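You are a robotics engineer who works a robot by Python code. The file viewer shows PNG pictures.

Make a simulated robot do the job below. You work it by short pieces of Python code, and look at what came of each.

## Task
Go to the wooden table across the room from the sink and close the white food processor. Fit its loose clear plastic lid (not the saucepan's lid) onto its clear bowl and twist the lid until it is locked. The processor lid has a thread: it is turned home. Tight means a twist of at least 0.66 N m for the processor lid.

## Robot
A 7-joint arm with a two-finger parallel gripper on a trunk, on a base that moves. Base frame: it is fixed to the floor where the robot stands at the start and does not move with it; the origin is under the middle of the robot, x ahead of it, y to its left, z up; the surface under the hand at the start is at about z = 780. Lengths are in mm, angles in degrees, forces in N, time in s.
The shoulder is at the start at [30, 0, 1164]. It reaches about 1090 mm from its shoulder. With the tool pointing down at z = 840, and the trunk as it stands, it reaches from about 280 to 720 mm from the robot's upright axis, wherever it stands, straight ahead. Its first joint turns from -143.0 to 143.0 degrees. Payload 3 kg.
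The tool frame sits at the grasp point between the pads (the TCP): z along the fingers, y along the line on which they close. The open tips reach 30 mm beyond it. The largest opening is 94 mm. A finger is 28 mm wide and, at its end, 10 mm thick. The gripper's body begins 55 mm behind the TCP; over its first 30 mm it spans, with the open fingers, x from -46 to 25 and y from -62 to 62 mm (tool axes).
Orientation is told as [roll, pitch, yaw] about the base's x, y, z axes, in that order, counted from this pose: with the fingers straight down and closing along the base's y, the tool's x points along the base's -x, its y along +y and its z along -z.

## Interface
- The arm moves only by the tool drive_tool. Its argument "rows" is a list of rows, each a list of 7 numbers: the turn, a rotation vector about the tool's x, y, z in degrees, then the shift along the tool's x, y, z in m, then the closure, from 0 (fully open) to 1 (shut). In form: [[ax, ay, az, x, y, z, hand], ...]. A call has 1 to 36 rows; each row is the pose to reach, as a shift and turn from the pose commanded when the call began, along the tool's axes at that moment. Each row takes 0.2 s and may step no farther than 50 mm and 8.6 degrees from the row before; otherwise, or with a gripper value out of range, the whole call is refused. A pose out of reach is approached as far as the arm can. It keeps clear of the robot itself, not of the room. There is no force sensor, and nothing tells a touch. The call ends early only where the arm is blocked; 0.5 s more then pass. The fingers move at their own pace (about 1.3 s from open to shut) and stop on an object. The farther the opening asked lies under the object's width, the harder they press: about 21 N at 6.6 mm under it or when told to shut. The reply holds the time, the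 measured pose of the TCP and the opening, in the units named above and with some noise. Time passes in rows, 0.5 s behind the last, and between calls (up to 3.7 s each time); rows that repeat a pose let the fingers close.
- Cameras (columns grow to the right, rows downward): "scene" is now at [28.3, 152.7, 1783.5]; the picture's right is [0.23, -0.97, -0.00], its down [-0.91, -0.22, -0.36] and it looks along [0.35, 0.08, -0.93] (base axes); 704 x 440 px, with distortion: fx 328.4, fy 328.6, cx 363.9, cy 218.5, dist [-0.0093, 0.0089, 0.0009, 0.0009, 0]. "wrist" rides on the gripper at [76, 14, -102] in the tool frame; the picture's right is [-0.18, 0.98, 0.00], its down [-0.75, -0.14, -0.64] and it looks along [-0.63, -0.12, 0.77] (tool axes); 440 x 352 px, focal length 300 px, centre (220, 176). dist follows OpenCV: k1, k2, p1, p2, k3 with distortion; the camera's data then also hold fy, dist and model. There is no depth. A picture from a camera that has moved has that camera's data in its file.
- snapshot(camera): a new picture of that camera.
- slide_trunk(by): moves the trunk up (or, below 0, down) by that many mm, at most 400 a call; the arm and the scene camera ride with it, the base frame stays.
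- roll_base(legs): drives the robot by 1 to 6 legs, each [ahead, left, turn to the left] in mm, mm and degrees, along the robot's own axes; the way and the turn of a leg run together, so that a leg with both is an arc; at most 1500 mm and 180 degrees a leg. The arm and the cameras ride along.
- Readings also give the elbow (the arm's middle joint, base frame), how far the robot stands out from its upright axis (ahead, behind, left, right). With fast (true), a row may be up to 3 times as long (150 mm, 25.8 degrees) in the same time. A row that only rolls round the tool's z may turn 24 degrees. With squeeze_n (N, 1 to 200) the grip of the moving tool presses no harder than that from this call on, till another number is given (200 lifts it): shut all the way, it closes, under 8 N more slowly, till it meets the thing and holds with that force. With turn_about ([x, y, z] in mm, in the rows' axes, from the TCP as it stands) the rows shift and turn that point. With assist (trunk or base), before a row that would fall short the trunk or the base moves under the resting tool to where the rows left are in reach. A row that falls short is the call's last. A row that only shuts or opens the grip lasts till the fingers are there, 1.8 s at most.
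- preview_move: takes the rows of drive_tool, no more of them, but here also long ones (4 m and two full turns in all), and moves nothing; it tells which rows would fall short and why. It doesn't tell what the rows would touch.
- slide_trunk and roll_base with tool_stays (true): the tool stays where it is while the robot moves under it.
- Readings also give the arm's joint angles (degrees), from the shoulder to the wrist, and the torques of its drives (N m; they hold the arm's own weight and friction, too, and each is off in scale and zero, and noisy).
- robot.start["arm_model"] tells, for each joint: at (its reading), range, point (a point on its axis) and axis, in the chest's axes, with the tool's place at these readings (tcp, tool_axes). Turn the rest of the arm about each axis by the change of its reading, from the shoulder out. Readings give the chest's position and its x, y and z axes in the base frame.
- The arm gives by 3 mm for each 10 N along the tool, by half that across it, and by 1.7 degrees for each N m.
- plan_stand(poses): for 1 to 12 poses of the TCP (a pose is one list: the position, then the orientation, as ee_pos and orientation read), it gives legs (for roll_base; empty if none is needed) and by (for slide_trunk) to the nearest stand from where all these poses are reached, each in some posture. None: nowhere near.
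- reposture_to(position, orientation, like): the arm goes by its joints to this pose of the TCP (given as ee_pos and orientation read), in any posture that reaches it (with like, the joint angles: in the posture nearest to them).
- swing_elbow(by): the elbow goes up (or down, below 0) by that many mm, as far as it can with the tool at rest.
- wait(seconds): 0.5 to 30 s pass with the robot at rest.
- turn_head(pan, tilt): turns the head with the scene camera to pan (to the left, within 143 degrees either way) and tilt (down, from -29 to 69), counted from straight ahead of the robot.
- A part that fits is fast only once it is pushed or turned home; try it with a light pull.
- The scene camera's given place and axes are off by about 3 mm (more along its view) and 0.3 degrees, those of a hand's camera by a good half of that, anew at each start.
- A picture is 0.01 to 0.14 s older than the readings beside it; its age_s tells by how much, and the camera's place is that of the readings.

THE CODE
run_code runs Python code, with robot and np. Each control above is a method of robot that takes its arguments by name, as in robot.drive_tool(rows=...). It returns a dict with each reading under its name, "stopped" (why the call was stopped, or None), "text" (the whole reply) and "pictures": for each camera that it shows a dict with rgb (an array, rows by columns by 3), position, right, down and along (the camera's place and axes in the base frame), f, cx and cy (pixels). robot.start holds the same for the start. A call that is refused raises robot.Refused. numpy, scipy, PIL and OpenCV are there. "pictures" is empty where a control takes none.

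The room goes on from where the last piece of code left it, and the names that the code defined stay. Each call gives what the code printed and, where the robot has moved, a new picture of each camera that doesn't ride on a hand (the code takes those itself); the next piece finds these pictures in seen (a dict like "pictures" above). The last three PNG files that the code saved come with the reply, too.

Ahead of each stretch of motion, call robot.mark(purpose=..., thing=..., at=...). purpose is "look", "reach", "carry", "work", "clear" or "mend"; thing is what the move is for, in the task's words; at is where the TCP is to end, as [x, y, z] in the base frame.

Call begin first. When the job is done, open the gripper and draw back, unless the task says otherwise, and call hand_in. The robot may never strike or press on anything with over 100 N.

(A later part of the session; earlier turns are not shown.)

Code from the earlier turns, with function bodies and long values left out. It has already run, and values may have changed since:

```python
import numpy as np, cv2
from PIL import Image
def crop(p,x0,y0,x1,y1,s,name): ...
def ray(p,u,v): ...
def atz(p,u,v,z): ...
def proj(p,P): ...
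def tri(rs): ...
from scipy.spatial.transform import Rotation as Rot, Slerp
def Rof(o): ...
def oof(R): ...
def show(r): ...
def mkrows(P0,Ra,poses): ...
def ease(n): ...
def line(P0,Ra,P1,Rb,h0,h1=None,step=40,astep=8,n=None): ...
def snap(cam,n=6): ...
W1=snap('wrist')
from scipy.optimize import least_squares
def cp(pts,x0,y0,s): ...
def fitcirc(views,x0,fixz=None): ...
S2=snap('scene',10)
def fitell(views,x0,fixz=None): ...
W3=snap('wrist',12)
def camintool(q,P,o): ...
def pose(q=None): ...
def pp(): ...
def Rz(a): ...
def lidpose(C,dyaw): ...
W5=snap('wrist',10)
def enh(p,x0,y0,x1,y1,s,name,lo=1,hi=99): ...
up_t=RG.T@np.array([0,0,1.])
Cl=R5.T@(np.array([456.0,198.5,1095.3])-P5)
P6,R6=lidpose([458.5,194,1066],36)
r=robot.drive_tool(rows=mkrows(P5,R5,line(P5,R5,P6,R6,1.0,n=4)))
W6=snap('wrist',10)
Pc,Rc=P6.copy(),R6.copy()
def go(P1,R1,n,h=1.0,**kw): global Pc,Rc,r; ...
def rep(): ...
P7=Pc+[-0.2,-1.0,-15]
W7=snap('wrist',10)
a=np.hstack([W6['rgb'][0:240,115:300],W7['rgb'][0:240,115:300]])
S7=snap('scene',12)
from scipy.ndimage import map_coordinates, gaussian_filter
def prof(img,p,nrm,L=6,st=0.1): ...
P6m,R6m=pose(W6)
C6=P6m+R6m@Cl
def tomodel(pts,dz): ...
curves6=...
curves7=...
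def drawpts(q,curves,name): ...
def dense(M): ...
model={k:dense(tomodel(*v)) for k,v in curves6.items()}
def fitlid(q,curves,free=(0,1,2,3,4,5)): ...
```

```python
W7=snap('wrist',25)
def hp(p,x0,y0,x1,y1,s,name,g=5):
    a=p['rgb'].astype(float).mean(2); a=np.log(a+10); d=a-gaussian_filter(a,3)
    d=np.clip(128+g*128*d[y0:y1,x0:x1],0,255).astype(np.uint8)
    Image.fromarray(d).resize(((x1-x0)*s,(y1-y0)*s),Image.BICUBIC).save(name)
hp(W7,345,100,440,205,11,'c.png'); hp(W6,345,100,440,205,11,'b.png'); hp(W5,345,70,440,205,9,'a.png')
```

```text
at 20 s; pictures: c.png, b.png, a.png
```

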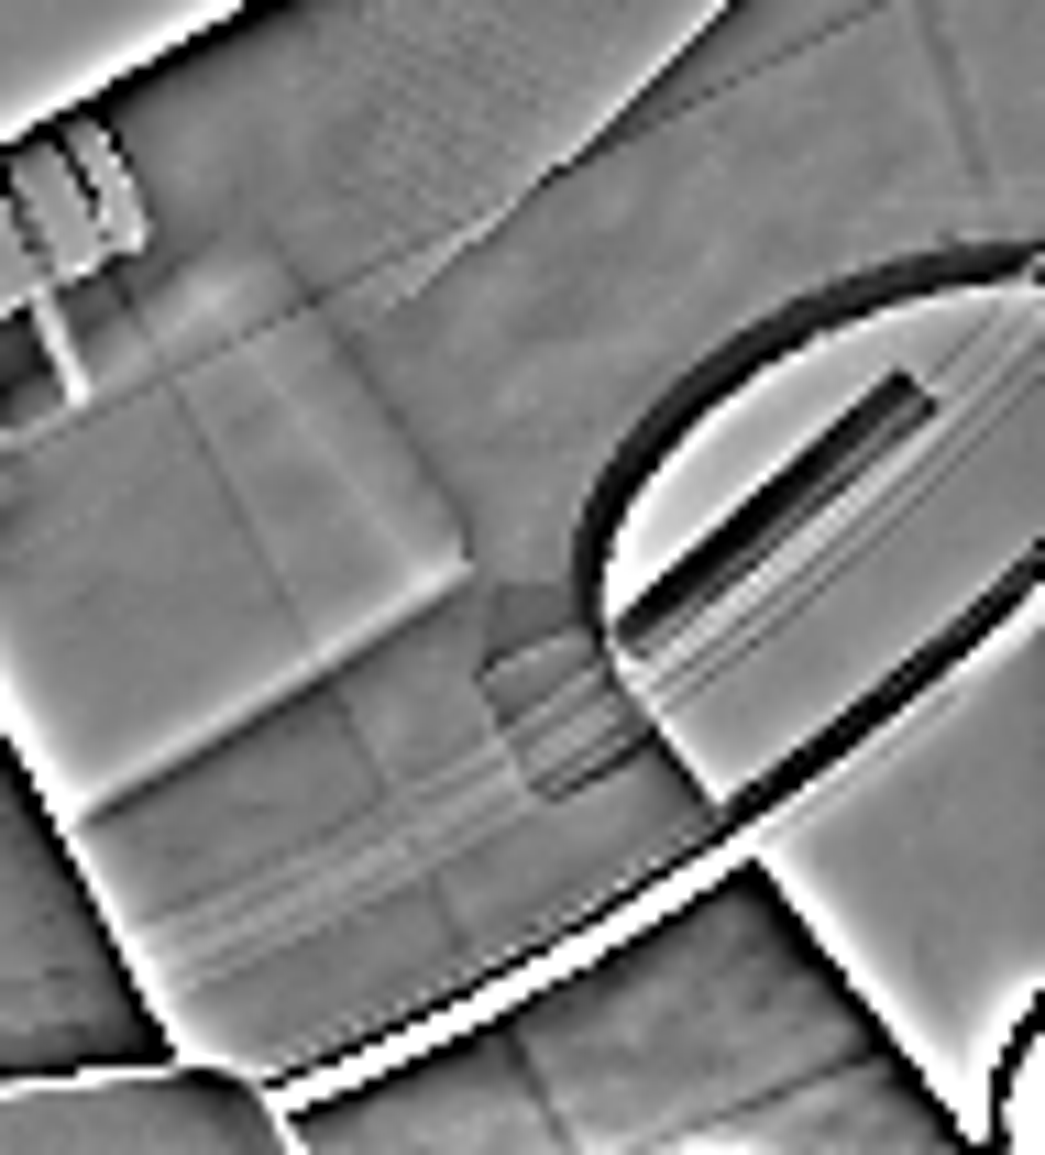

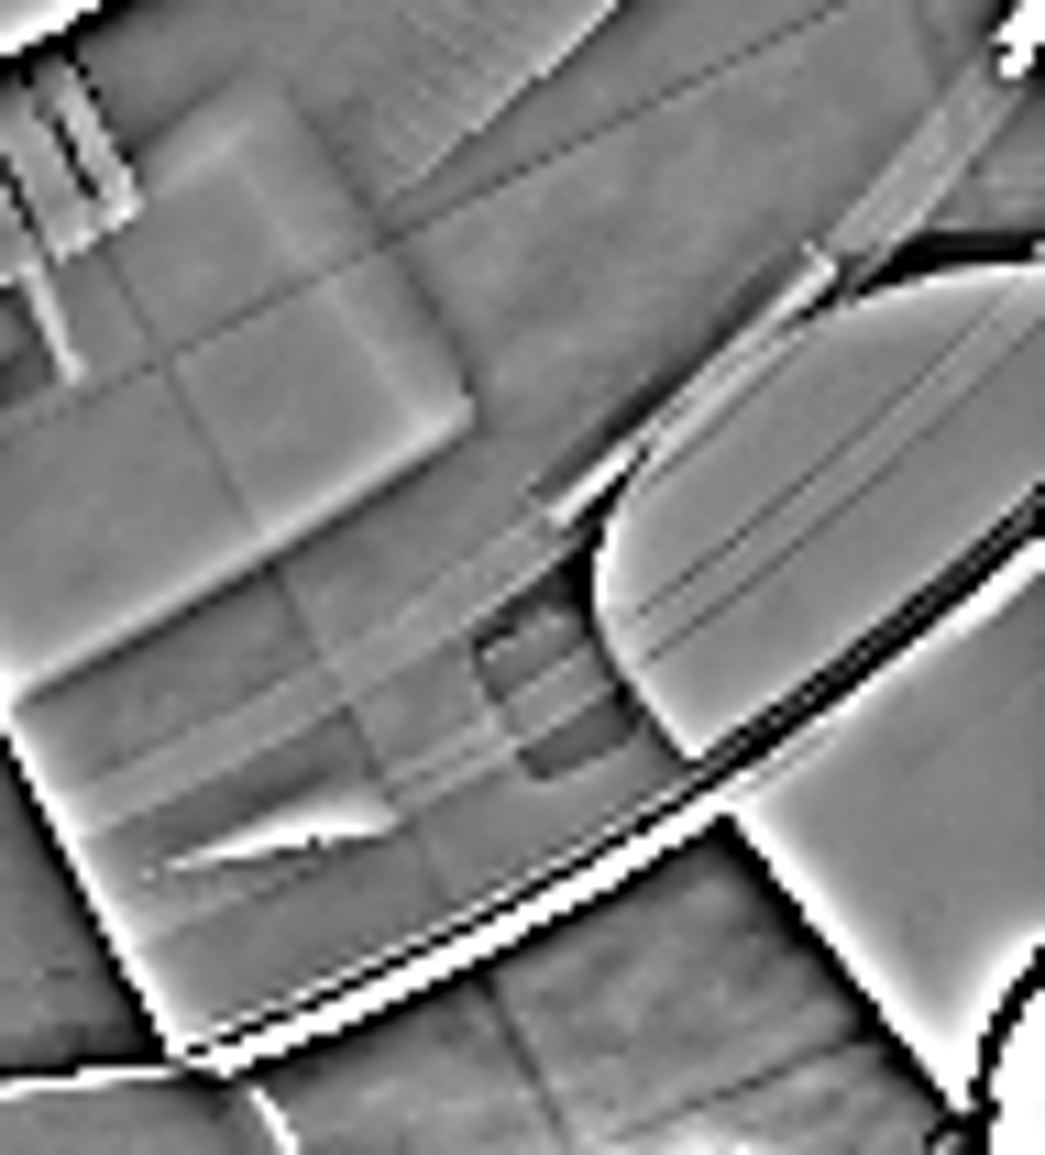

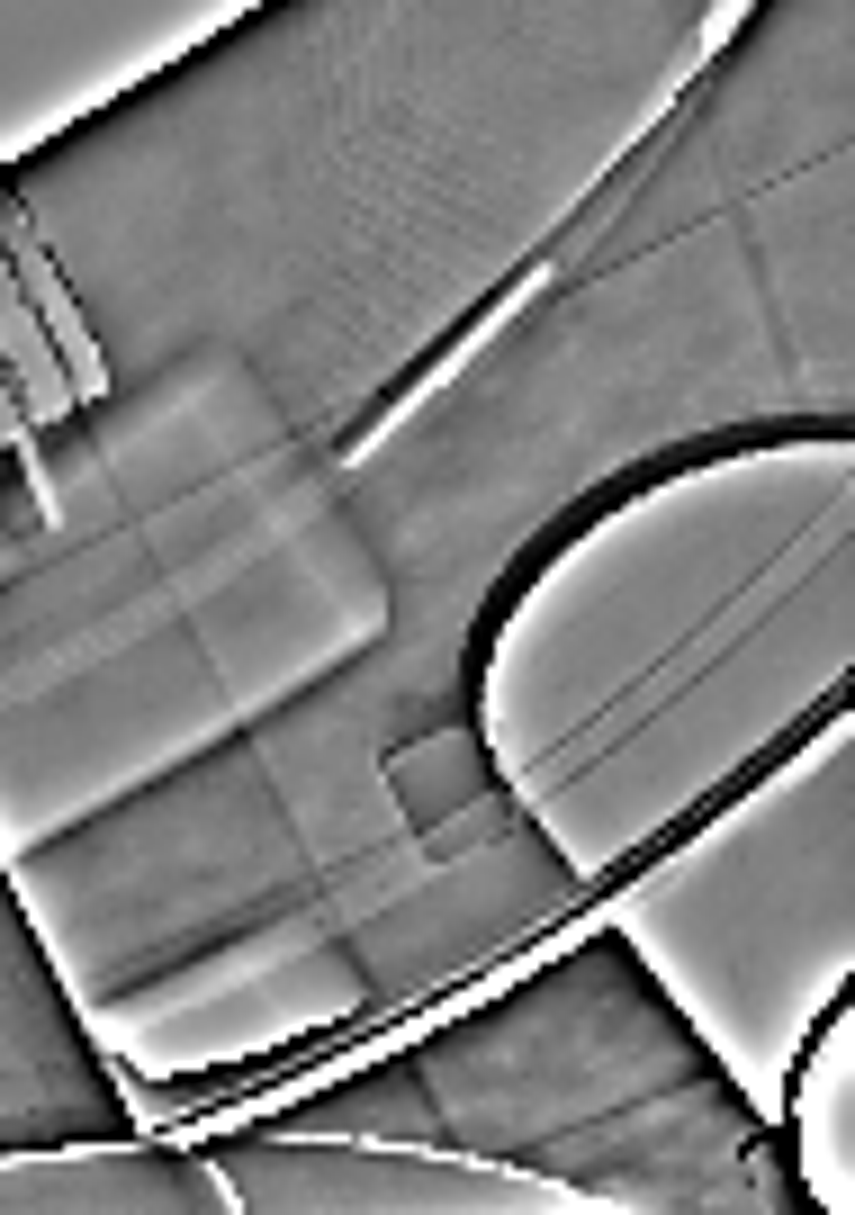

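```python
for a,b,c in (((556,272),(836,268),(940,405)),((347,468),(562,528),(648,668))):
    rs=[ray(W5,*cp([a],345,70,9)[0]),ray(W6,*cp([b],345,100,11)[0]),ray(W7,*cp([c],345,100,11)[0])]
    print(tri(rs),tri(rs[:2])[0],tri(rs[1:])[0])
o5=cp([(422,10),(395,150),(385,300),(392,450),(410,580),(450,720)],115,0,9)+cp([(720,85),(640,195),(570,280),(330,505),(200,600),(30,700)],345,70,9)
o6=cp([(330,120),(303,280),(292,450),(295,600),(315,740),(350,870),(390,990)],115,0,9)+cp([(1000,120),(925,220),(480,620),(350,700),(220,775),(110,835)],345,100,11)
o7=cp([(255,200),(237,340),(225,470),(225,600),(235,720)],115,0,9)+cp([(1030,350),(850,525),(680,680),(480,800),(330,885),(190,955)],345,100,11)
i5=cp([(462,10),(435,150),(424,300),(428,450),(448,580),(490,720)],115,0,9)+cp([(690,60),(310,475),(180,570),(30,660)],345,70,9)
i6=cp([(420,10),(372,170),(345,340),(338,480),(347,620),(370,760),(400,895)],115,0,9)+cp([(960,80),(850,210),(520,520),(350,650),(220,725),(100,790)],345,100,11)
i7=cp([(375,10),(325,170),(290,340),(272,500),(275,640),(293,780),(320,900)],115,0,9)+cp([(990,315),(930,375),(570,695),(480,750),(330,835),(170,915)],345,100,11)
print('outer',fitcirc([(W5,o5,1),(W6,o6,1),(W7,o7,1)],[459,198,1038,93]))
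print('inner',fitcirc([(W5,i5,1),(W6,i6,1),(W7,i7,1)],[459,198,1038,93]))
for z in (1040,1043,1046):
    print(z,'o',[fitcirc([(q,p_,1)],[459,198,1038,93],fixz=z)[0][[0,1,3]] for q,p_ in ((W5,o5),(W6,o6),(W7,o7))])
    print(z,'i',[fitcirc([(q,p_,1)],[459,198,1038,93],fixz=z)[0][[0,1,3]] for q,p_ in ((W5,i5),(W6,i6),(W7,i7))])
# skirt bottom lines in W6, against the ring's centre
ski=cp([(1000,290),(850,435),(640,615),(480,725),(390,780),(180,885)],345,100,11)
sko=cp([(1035,320),(860,480),(650,660),(520,745),(400,810),(160,930)],345,100,11)
skl=cp([(195,330),(200,480),(215,640),(240,770),(285,930)],115,0,9)
for dz in (-17,-15,-13,-11):
    print(dz,[np.round([np.linalg.norm(atz(W6,u,v,C6[2]+dz)[:2]-C6[:2]) for u,v in pts],1) for pts in (ski,sko,skl)])
```

```text
(array([ 368.61616381,  140.88736978, 1031.69566189]), [np.float64(0.7708166111024182), np.float64(0.09680804999506143), np.float64(0.6771087577342333)]) [ 368.93760089  140.64045411 1032.05624247] [ 367.87024586  141.06117067 1030.94507037]
(array([ 366.08444812,  162.78372442, 1039.75320859]), [np.float64(0.6153160553390915), np.float64(0.33523655307482414), np.float64(0.5873094670823265)]) [ 369.52814148  163.16846968 1043.78838246] [ 356.44074797  161.42564641 1030.26063405]
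outer (array([ 453.8,  193.9, 1037.2,   97.7]), np.float64(0.79))
inner (array([ 454.5,  194.2, 1037.3,   93.9]), np.float64(0.75))
1040 o [array([454.8, 193.1,  96.1]), array([454. , 194.9,  96.1]), array([455.8, 194.9,  96.2])]
1040 i [array([455.9, 192.8,  92.8]), array([454.7, 195.3,  92.2]), array([456.2, 195.2,  92.5])]
1043 o [array([456. , 193.2,  94.7]), array([455.5, 194.9,  94.5]), array([457.4, 194.8,  94.5])]
1043 i [array([457.1, 192.8,  91.5]), array([456.1, 195.3,  90.7]), array([457.8, 195.2,  90.8])]
1046 o [array([457.3, 193.2,  93.4]), array([457. , 194.9,  92.9]), array([458.9, 194.8,  92.7])]
1046 i [array([458.3, 192.9,  90.2]), array([457.6, 195.3,  89.2]), array([459.4, 195.1,  89.2])]
-17 [array([100.1,  99.7, 100. , 100. , 100. ,  99.7]), array([103.7, 103.1, 103.8, 103.6, 103. , 103. ]), array([97.1, 96.6, 96.5, 96.4, 96.4])]
-15 [array([98.1, 97.8, 98. , 97.9, 97.9, 97.6]), array([101.7, 101. , 101.7, 101.5, 100.8, 100.8]), array([96.7, 96.2, 96. , 95.8, 95.7])]
-13 [array([96.2, 95.8, 95.9, 95.8, 95.8, 95.4]), array([99.7, 99. , 99.6, 99.3, 98.7, 98.7]), array([96.4, 95.8, 95.5, 95.2, 95.1])]
-11 [array([94.3, 93.8, 93.9, 93.7, 93.7, 93.3]), array([97.7, 97. , 97.5, 97.2, 96.6, 96.5]), array([96. , 95.4, 95. , 94.6, 94.4])]
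at 20 s; pictures: none, as the robot has not moved
```

```python
Pa=Pc+[-2.2,0.5,-0.5]; Pb=Pc+[-2.2,0.5,-5.5]
ps=[(Pa,Rc,1.0)]+line(Pa,Rc,Pb,Rc,1.0,n=3)
robot.mark(purpose='carry',thing='clear plastic lid onto the food processor bowl',at=Pb.tolist())
r=robot.drive_tool(rows=mkrows(Pc,Rc,ps)); Pc=Pb; show(r); rep()
W8=snap('wrist',16)
drawpts(W8,[c[0] for c in curves6.values()],'a.png')
hp(W8,345,100,440,205,11,'c.png')
```

```text
stopped None
t 20.8
ee_pos [478.1, 240.4, 1100.0]
orientation [0.1, 0.8, 154.5]
opening 52.9
joint angles [-1.3, 11.2, 15.7, 28.3, -46.0, 12.5, -133.0]
joint torques [0.32, -12.57, -3.2, -4.43, -0.52, 0.02, 0.1]
robot x, y, heading [4.6, 299.5, -0.1]
chest position [2.5, 298.3, 1250.4]
pose [ 479.5  240.4 1101.8] [5.0000e-02 8.5000e-01 1.5463e+02] | cmd [ 478.4  237.5 1100.3] [-1.2000e-01  3.0000e-01  1.5483e+02]
err [1.2 3.  1.4] rot [-0.39 -0.42 -0.21] ring [ 457.5  196.2 1047.1]
at 21 s; pictures: scene, a.png, c.png
```

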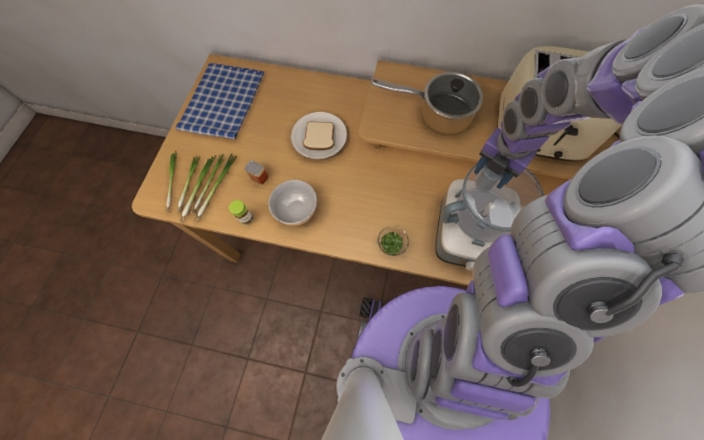

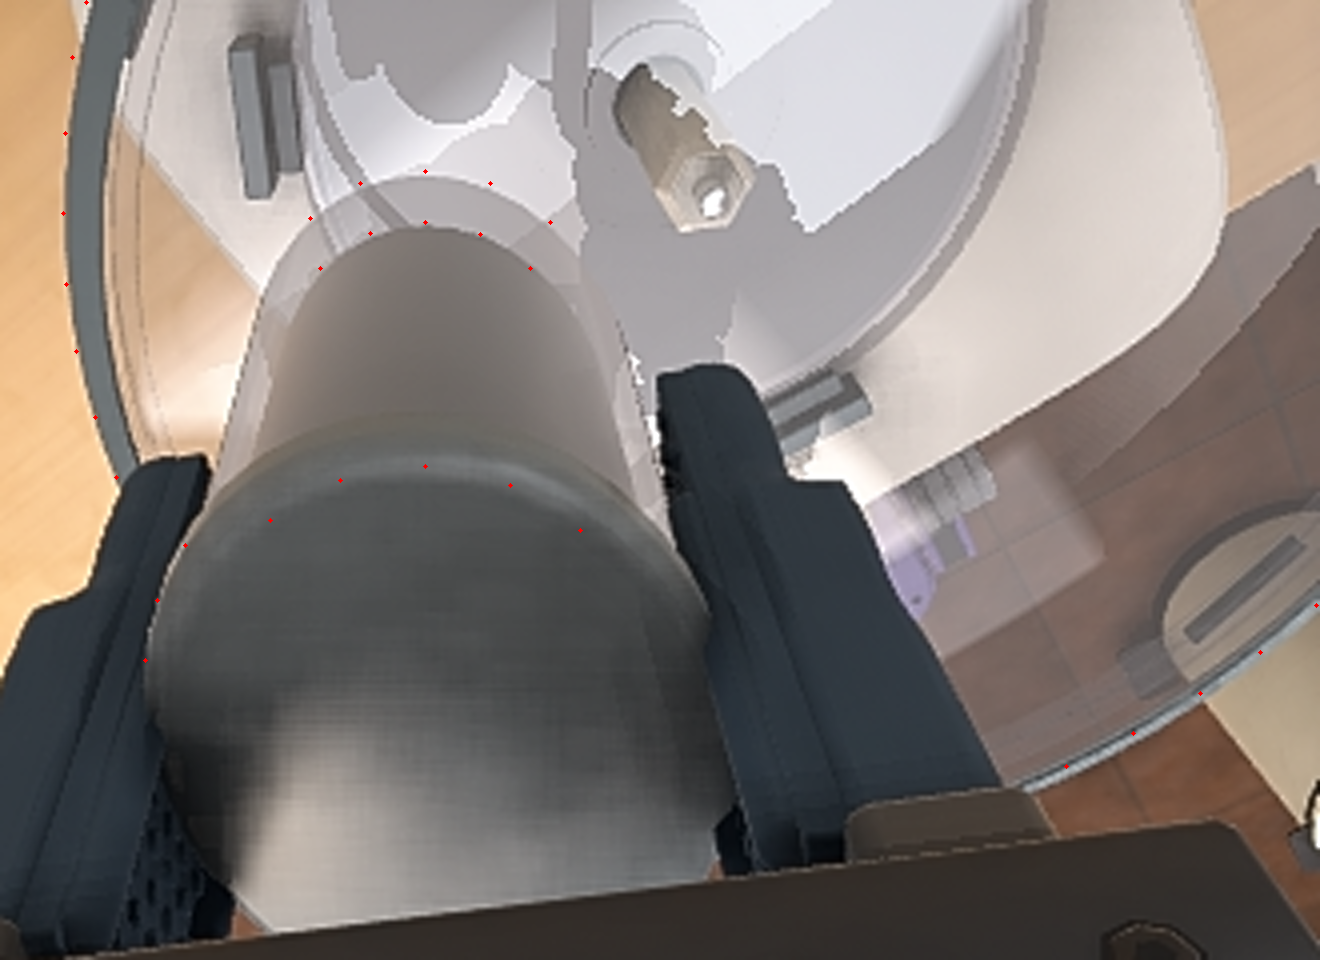

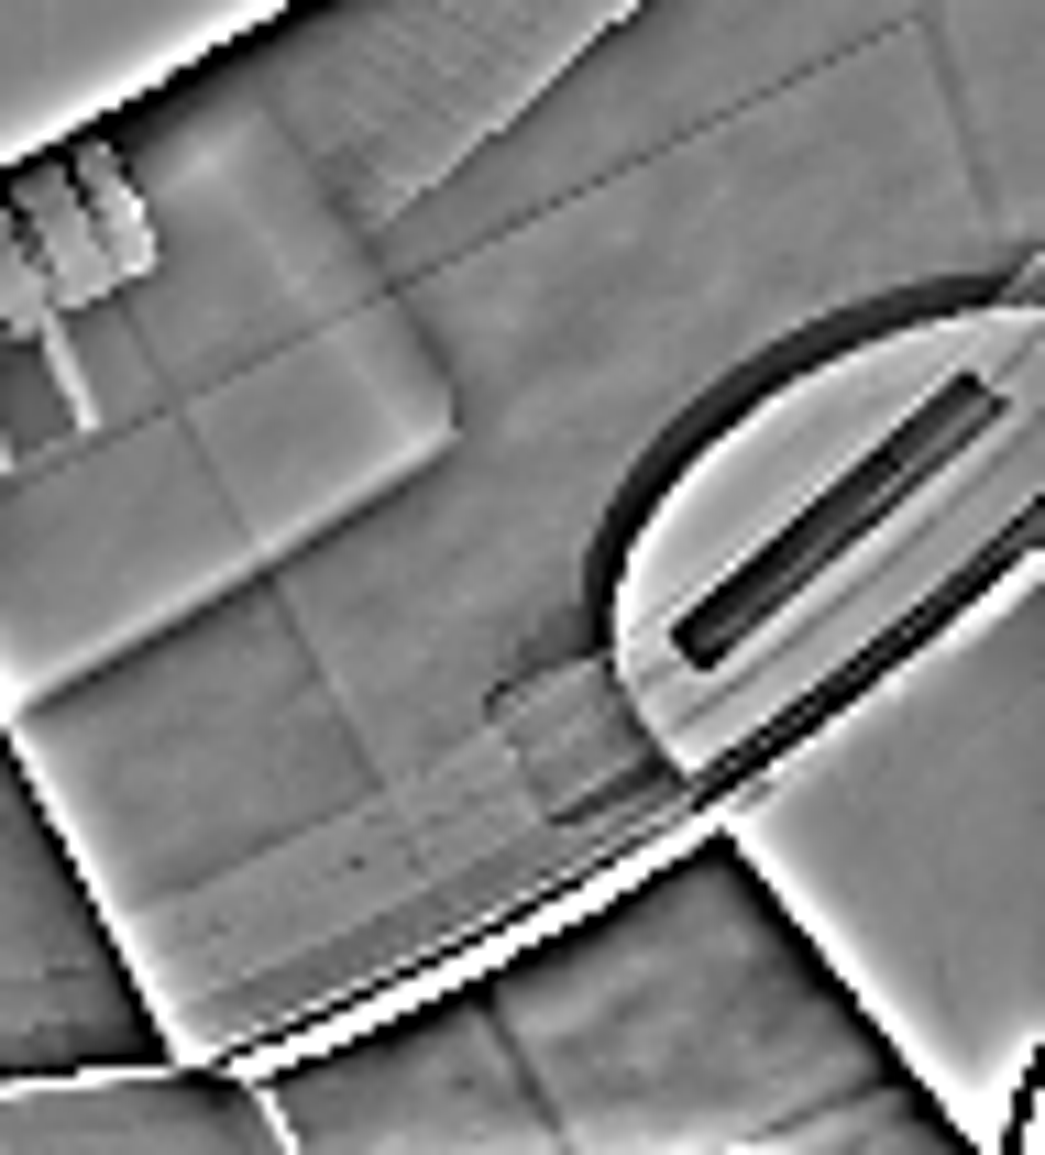

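```python
ang=0.0; log=[]
Cax=Pc+Rc@Cl; print('axis (commanded frame)',Cax)
def twist(da,n,dz=0.0):
    global Pc,Rc,r,ang
    ps=[]
    for s in np.arange(1,n+1)/n:
        D=Rz(-da*s); ps.append((Cax+D@(Pc-Cax)+[0,0,dz*s],D@Rc,1.0))
    r=robot.drive_tool(rows=mkrows(Pc,Rc,ps)); Pc,Rc=ps[-1][0],ps[-1][1]; ang+=da
    q=robot.snapshot(camera='wrist')['pictures']['wrist']; P,R=pose(q)
    rot=Rot.from_matrix(R@Rc.T).as_rotvec(degrees=True)
    e=Rc.T@(P-Pc)
    log.append(dict(ang=ang,q=q,r=r,P=P,R=R,Pc=Pc,Rc=Rc))
    print(f"ang {ang:.0f} stopped {r['stopped']} err {np.round(P-Pc,1)} (tool {np.round(e,1)}) rot {np.round(rot,2)} ring {np.round(P+R@Cl,1)} open {r['opening']} tq {r['joint torques']} q7 {r['joint angles'][6]}")
    return r['joint torques'][6],rot[2]
Pend=Cax+Rz(-41)@(Pc-Cax)
robot.mark(purpose='work',thing='twist the processor lid clockwise until it is locked',at=Pend.tolist())
for da,n in ((18,4),(8,2),(7,2),(6,2)):
    tq,lag=twist(da,n,-da/40)
    if abs(tq-0.1)>0.3 or lag>0.6 or r['stopped']: break
W9=snap('wrist',10)
drawpts(W9,[c[0] for c in curves6.values()],'a.png')
S9=snap('scene',12); crop(S9,420,140,560,280,8,'s.png')
```

```text
axis (commanded frame) [ 456.1  193.5 1045.5]
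ang 18 stopped None err [0.  3.5 1.4] (tool [-2.4 -2.6 -1.4]) rot [-0.37 -0.02  0.59] ring [ 456.5  196.3 1046.7] open 52.8 tq [2.23, -14.35, -2.76, -10.48, -0.94, -2.09, 0.4] q7 -121.2
at 22 s; pictures: scene, a.png, s.png
```

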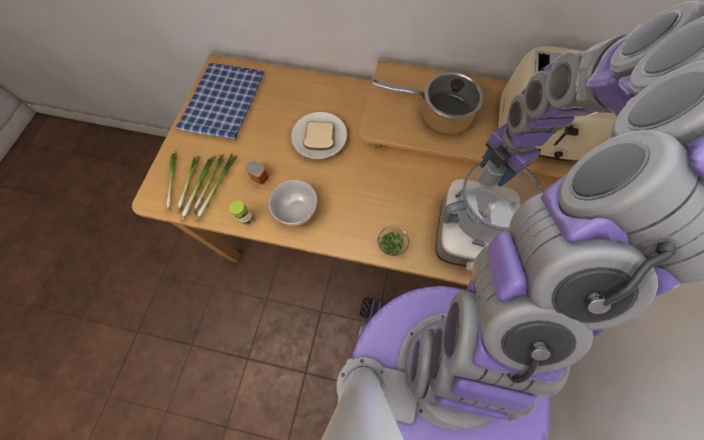

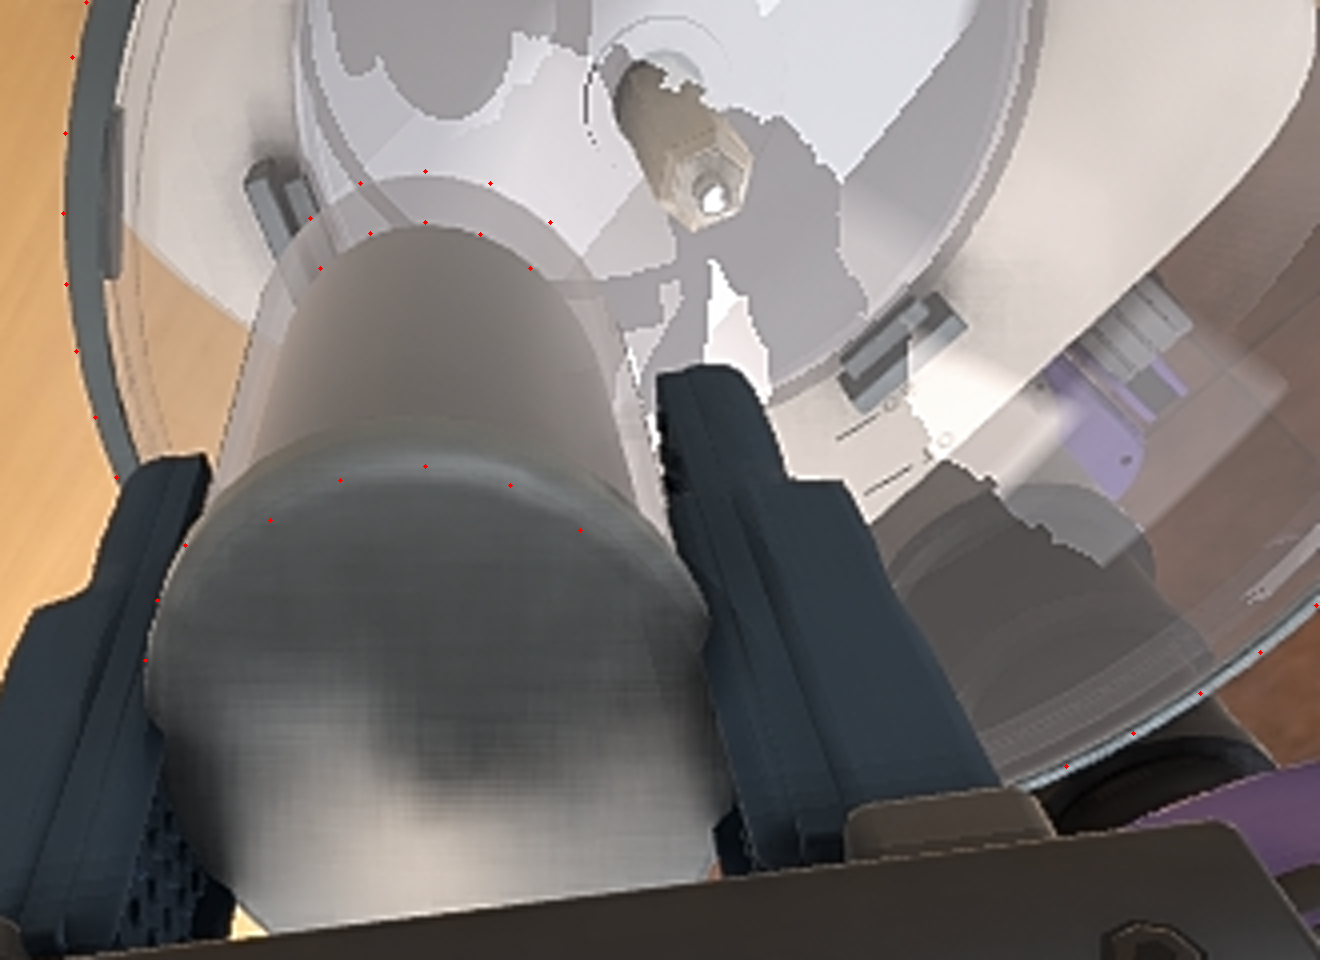

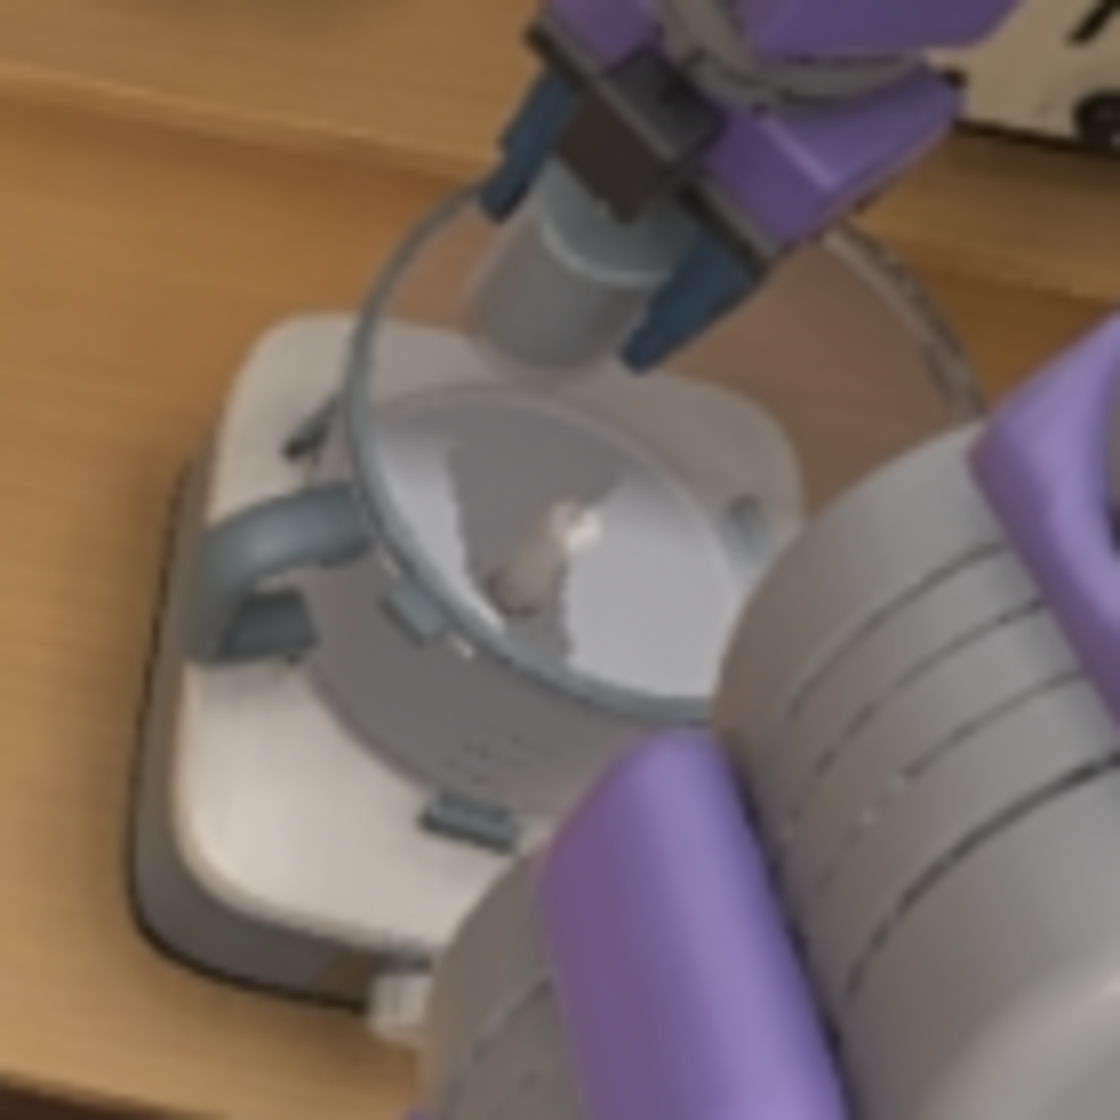

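```python
am=robot.start['arm_model']
def fkJ(r):
    q=np.array(r['joint angles'])-np.array(am['at'])
    R=np.eye(3);t=np.zeros(3);axs=[];pts=[]
    for i in range(7):
        a=np.array(am['axis'][i]);p=np.array(am['point'][i])
        axs.append(R@a);pts.append(R@p+t)
        D=Rot.from_rotvec(a*np.radians(q[i])).as_matrix()
        t=t+R@(p-D@p);R=R@D
    tcp=R@np.array(am['tcp'])+t
    A=np.array(r['chest axes']).T;c=np.array(r['chest position'])
    axs=[A@a for a in axs];pts=[A@p+c for p in pts];tcp=A@tcp+c
    J=np.array([np.r_[np.cross(a,(tcp-p)/1000),a] for a,p in zip(axs,pts)]).T
    return tcp,J
base=np.mean([[-0.77,-15.8,-3.22,-2.53,-0.12,-0.32,0.12],[0.15,-14.88,-2.16,-3.31,-0.19,-0.25,0.1],[-0.67,-14.59,-2.92,-4.05,-0.21,-0.35,0.12]],0)
sig=np.array([0.5,1.2,0.7,0.8,0.1,0.2,0.04])
def wrench(r,tq=None):
    tcp,J=fkJ(r); d=np.array(r['joint torques'] if tq is None else tq)-base
    A=J.T/sig[:,None]; pr=np.diag(1/np.array([15,15,15,1,1,2.]))
    H=np.linalg.inv(A.T@A+pr@pr); w=H@A.T@(d/sig)
    P=np.array(r['ee_pos']); arm=(P-np.array([457.2,195.7,P[2]]))/1000
    g=np.array([-arm[1],arm[0],0,0,0,1.]); 
    return np.round(w,2),'cw twist %.2f +- %.2f'%(-g@w,np.sqrt(g@H@g))
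print(fkJ(r)[0],r['ee_pos']); print(wrench(r)); print(wrench(r,[0.32,-12.57,-3.2,-4.43,-0.52,0.02,0.1]))
```

```text
[ 454.59981956  228.5467545  1127.30224955] [489.8, 232.6, 1100.3]
(array([ 1.92, -5.81, -3.02,  0.42, -0.46, -0.28]), 'cw twist 0.54 +- 0.06')
(array([ 0.77, -1.8 , -2.15, -0.02,  0.15,  0.01]), 'cw twist 0.08 +- 0.06')
at 22 s; pictures: none, as the robot has not moved
```

```python
robot.mark(purpose='work',thing='twist the processor lid clockwise until it is locked',at=Pend.tolist())
for da,n in ((4,1),(6,2),(7,2),(6,2)):
    tq,lag=twist(da,n,-da/40); w=wrench(r); print(w)
    M=float(w[1].split()[2])
    if M>0.85 or lag>1.2 or r['stopped']: break
W10=snap('wrist',10)
drawpts(W10,[c[0] for c in curves6.values()],'a.png')
S10=snap('scene',12); crop(S10,420,140,560,280,8,'s.png')
```

```text
ang 22 stopped None err [0.4 4.8 1.9] (tool [-3.2 -3.6 -1.9]) rot [-0.26  0.02  0.43] ring [ 456.7  197.8 1047. ] open 52.8 tq [1.35, -11.91, -2.48, -8.07, -0.75, -0.59, 0.46] q7 -118.1
(array([ 2.14, -4.04, -3.87,  0.01,  0.1 , -0.35]), 'cw twist 0.56 +- 0.06')
ang 28 stopped None err [-0.7  4.6  1.1] (tool [-4.1 -2.2 -1.1]) rot [0.02 0.13 1.42] ring [ 456.   197.1 1046. ] open 52.9 tq [2.12, -9.22, -2.02, -7.55, -0.48, -0.39, 0.98] q7 -114.8
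(array([ 1.08, -4.36, -5.8 , -0.15, -0.07, -0.87]), 'cw twist 1.07 +- 0.06')
at 23 s; pictures: scene, a.png, s.png
```

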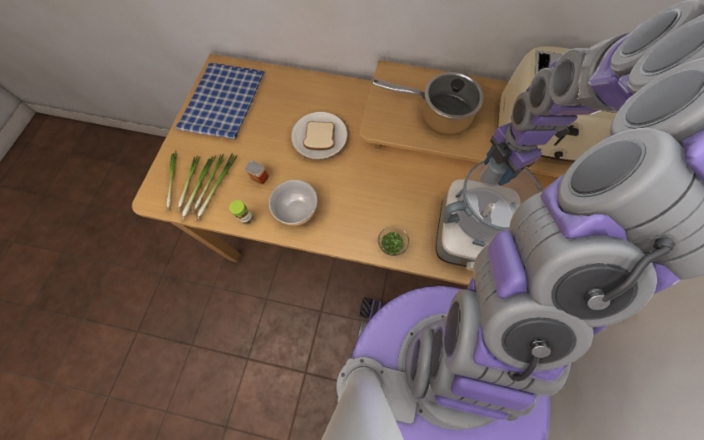

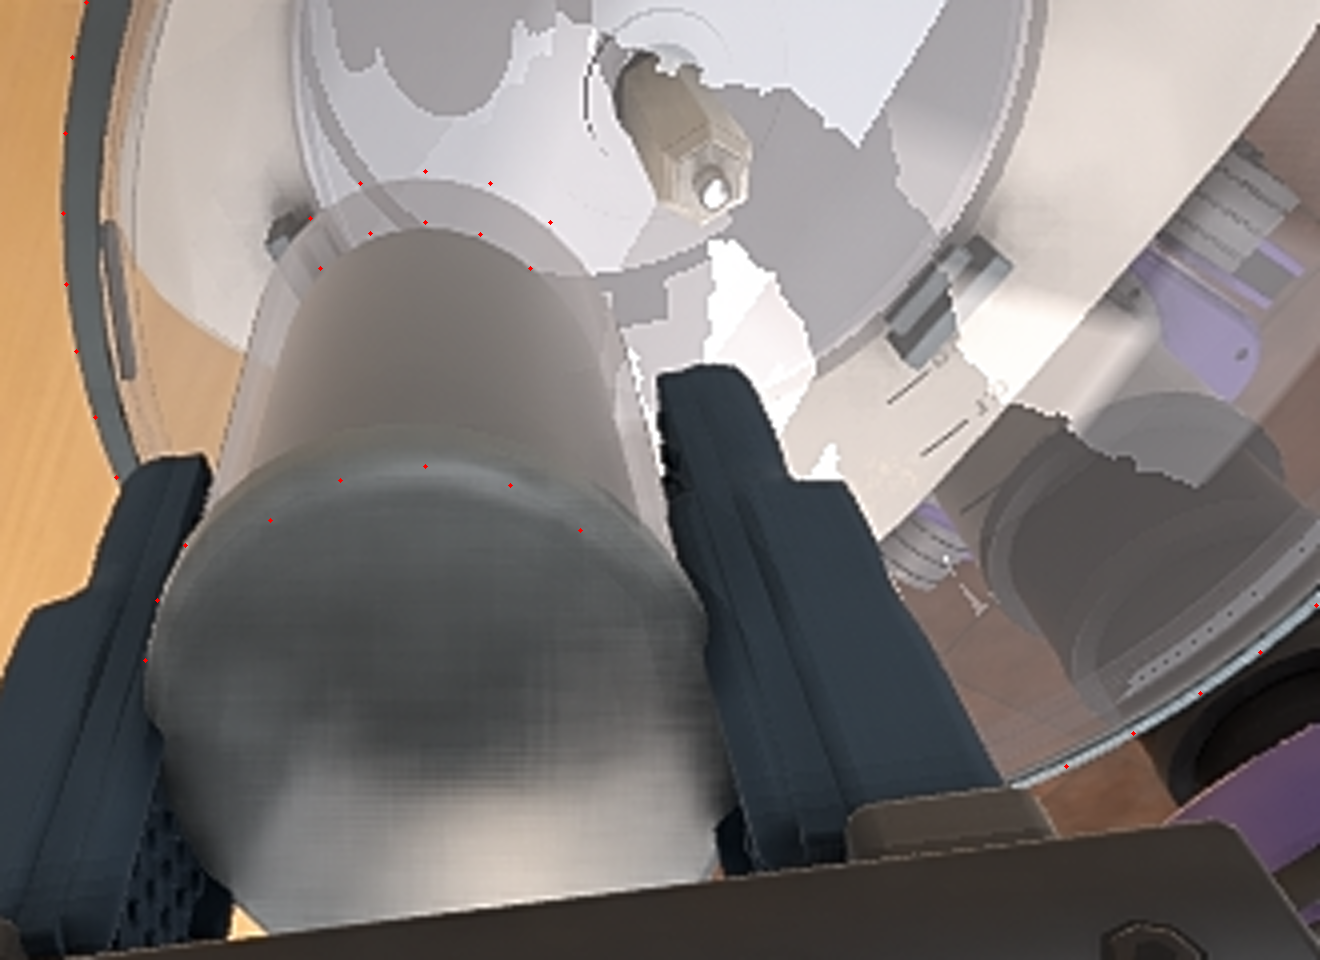

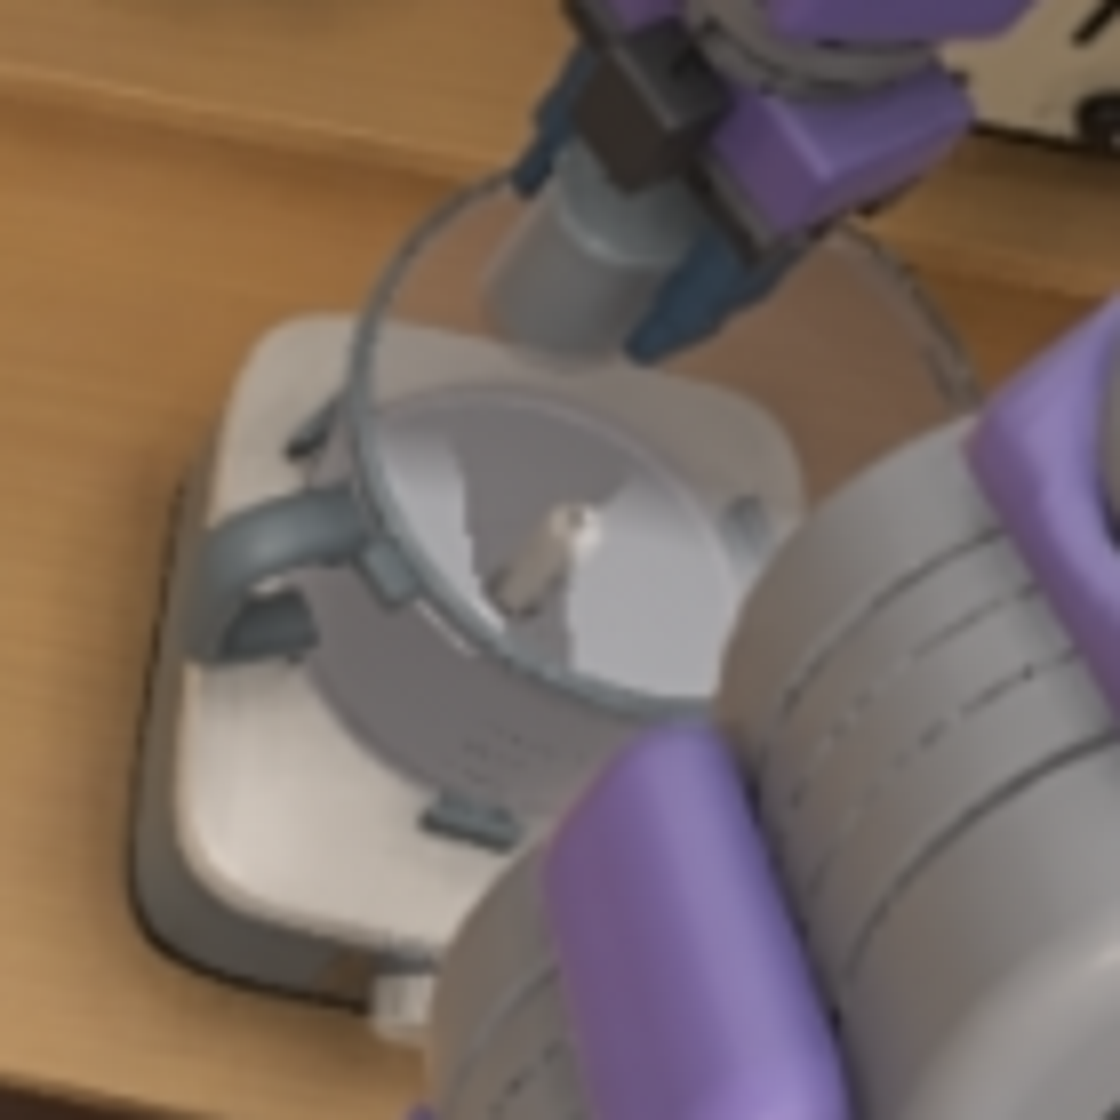

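```python
robot.mark(purpose='work',thing='twist the processor lid clockwise until it is locked',at=(Cax+Rz(-2.5)@(Pc-Cax)).tolist())
twist(2.5,2,0.0); print(wrench(r))
W11=snap('wrist',10)
drawpts(W11,[c[0] for c in curves6.values()],'a.png')
S11=snap('scene',12); crop(S11,420,140,560,280,8,'s.png')
```

```text
ang 30 stopped None err [0.4 5.5 2.2] (tool [-4.3 -3.4 -2.2]) rot [-0.22 -0.09  1.46] ring [ 457.3  197.7 1047. ] open 53.5 tq [4.58, -10.76, -2.3, -12.75, -1.09, -0.26, 0.99] q7 -112.8
(array([  3.3 , -10.19,  -4.9 ,   0.62,   0.34,  -0.88]), 'cw twist 1.38 +- 0.06')
at 24 s; pictures: scene, a.png, s.png
```

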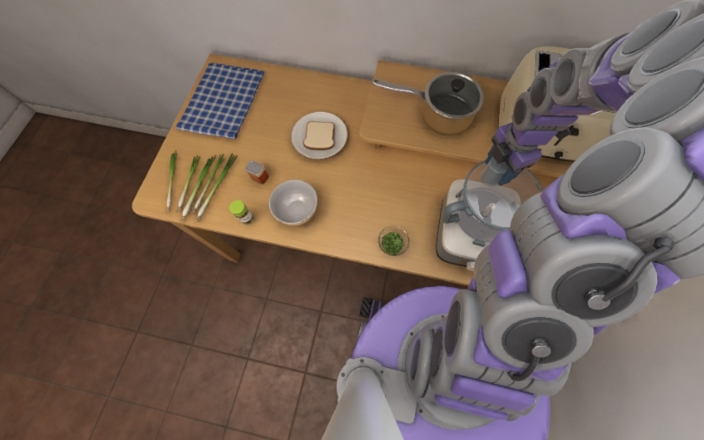

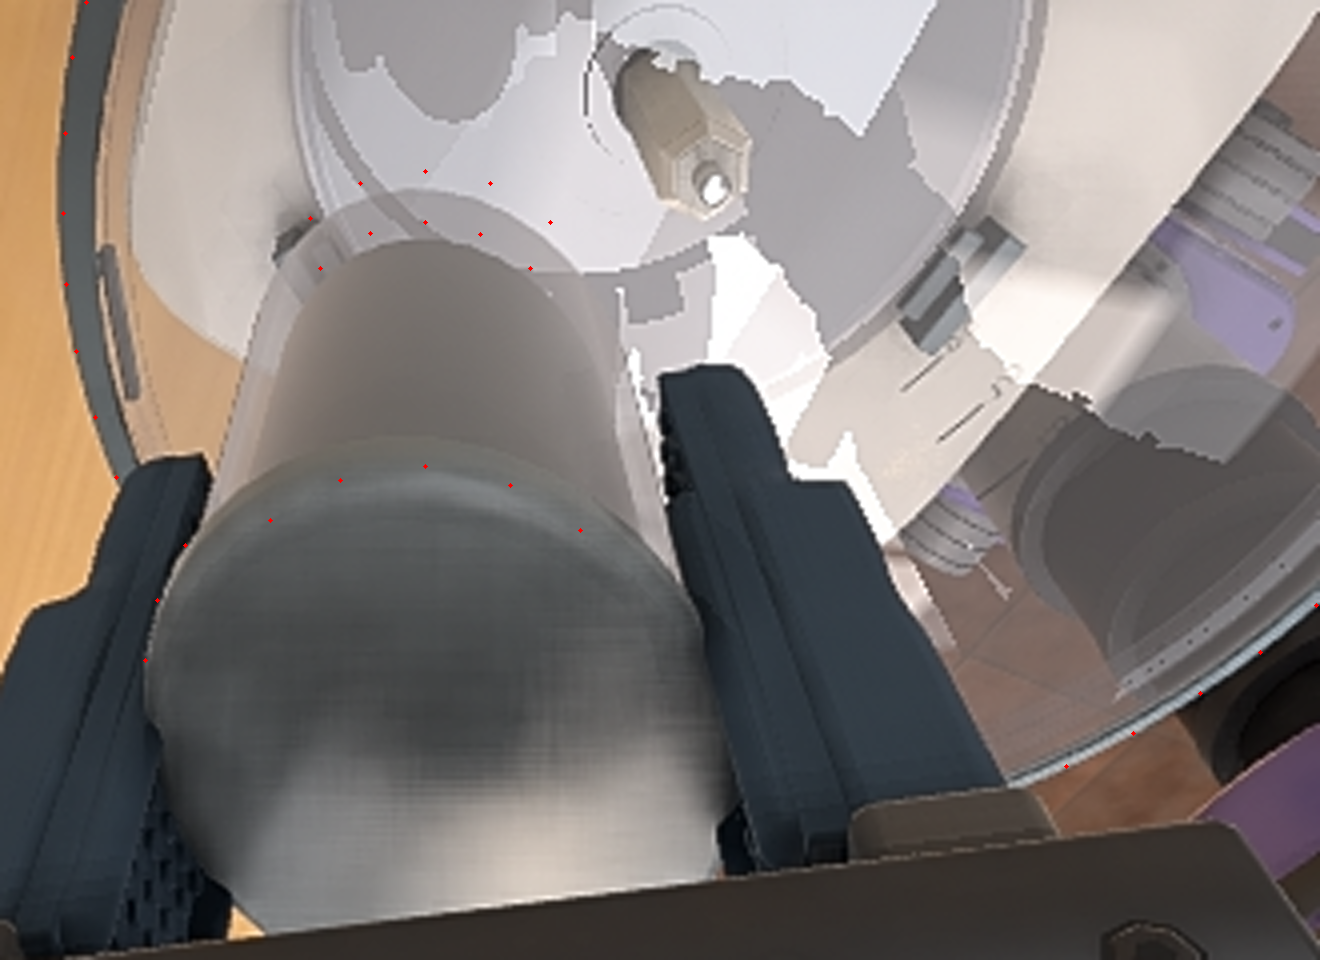

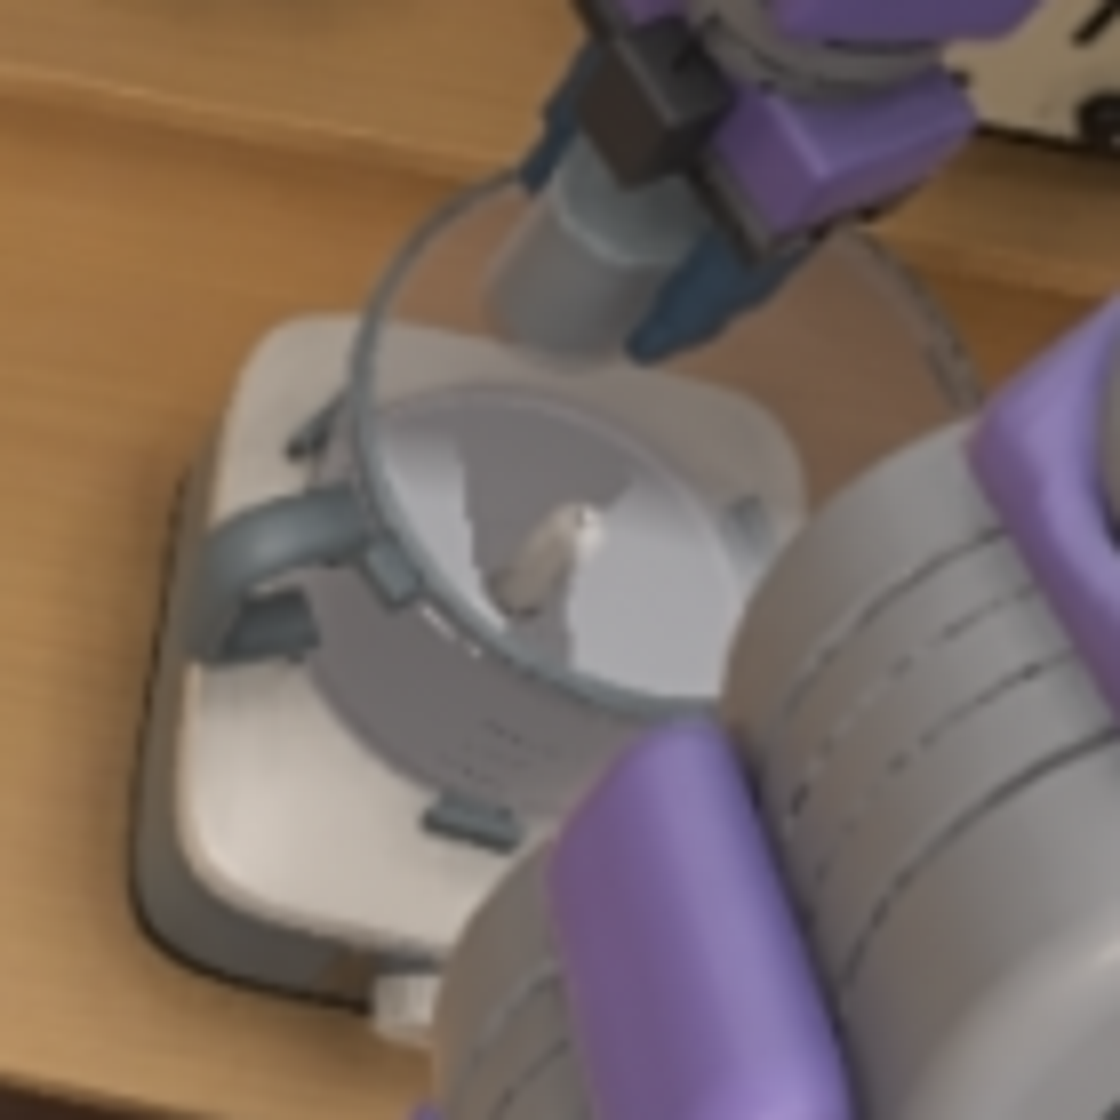

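```python
def oncyl(q,u,v,c,Rr,far=True):
    o,d=ray(q,u,v); oc=o[:2]-np.array(c); a=d[:2]@d[:2]; b=2*oc@d[:2]; cc=oc@oc-Rr**2
    t=(-b+(1 if far else -1)*np.sqrt(b*b-4*a*cc))/(2*a); P=o+t*d
    return np.round(P[2],1),np.round(np.degrees(np.arctan2(P[1]-c[1],P[0]-c[0])),1)
print('tab inner face bottom',[oncyl(W3,*cp([pt],140,0,4)[0],(525,516),98) for pt in ((556,571),(633,562))])
print('tab outer top',[oncyl(W3,*cp([pt],140,0,4)[0],(525,516),108) for pt in ((567,629),(641,618))])
print('ring top',oncyl(W3,*cp([(520,600)],140,0,4)[0],(525,516),99))
c=(458.1,197.5)
print('handle attach top',[oncyl(W1,*cp([pt],170,20,7)[0],c,94) for pt in ((845,1048),(900,1025),(955,1003))])
print('rim',oncyl(W1,*cp([(900,1092)],170,20,7)[0],c,93))
crop(W1,275,145,330,195,20,'a.png')
S11=snap('scene',30)
crop(S11,438,190,488,235,22,'b.png')
crop(S2,438,190,488,235,22,'c.png')
```

```text
tab inner face bottom [(np.float64(785.7), np.float64(115.4)), (np.float64(786.8), np.float64(126.1))]
tab outer top [(np.float64(796.1), np.float64(116.1)), (np.float64(796.1), np.float64(125.5))]
ring top (np.float64(795.9), np.float64(109.6))
handle attach top [(np.float64(1023.5), np.float64(109.9)), (np.float64(1024.4), np.float64(116.9)), (np.float64(1027.2), np.float64(123.8))]
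rim (np.float64(1043.0), np.float64(114.6))
at 24 s; pictures: a.png, b.png, c.png
```

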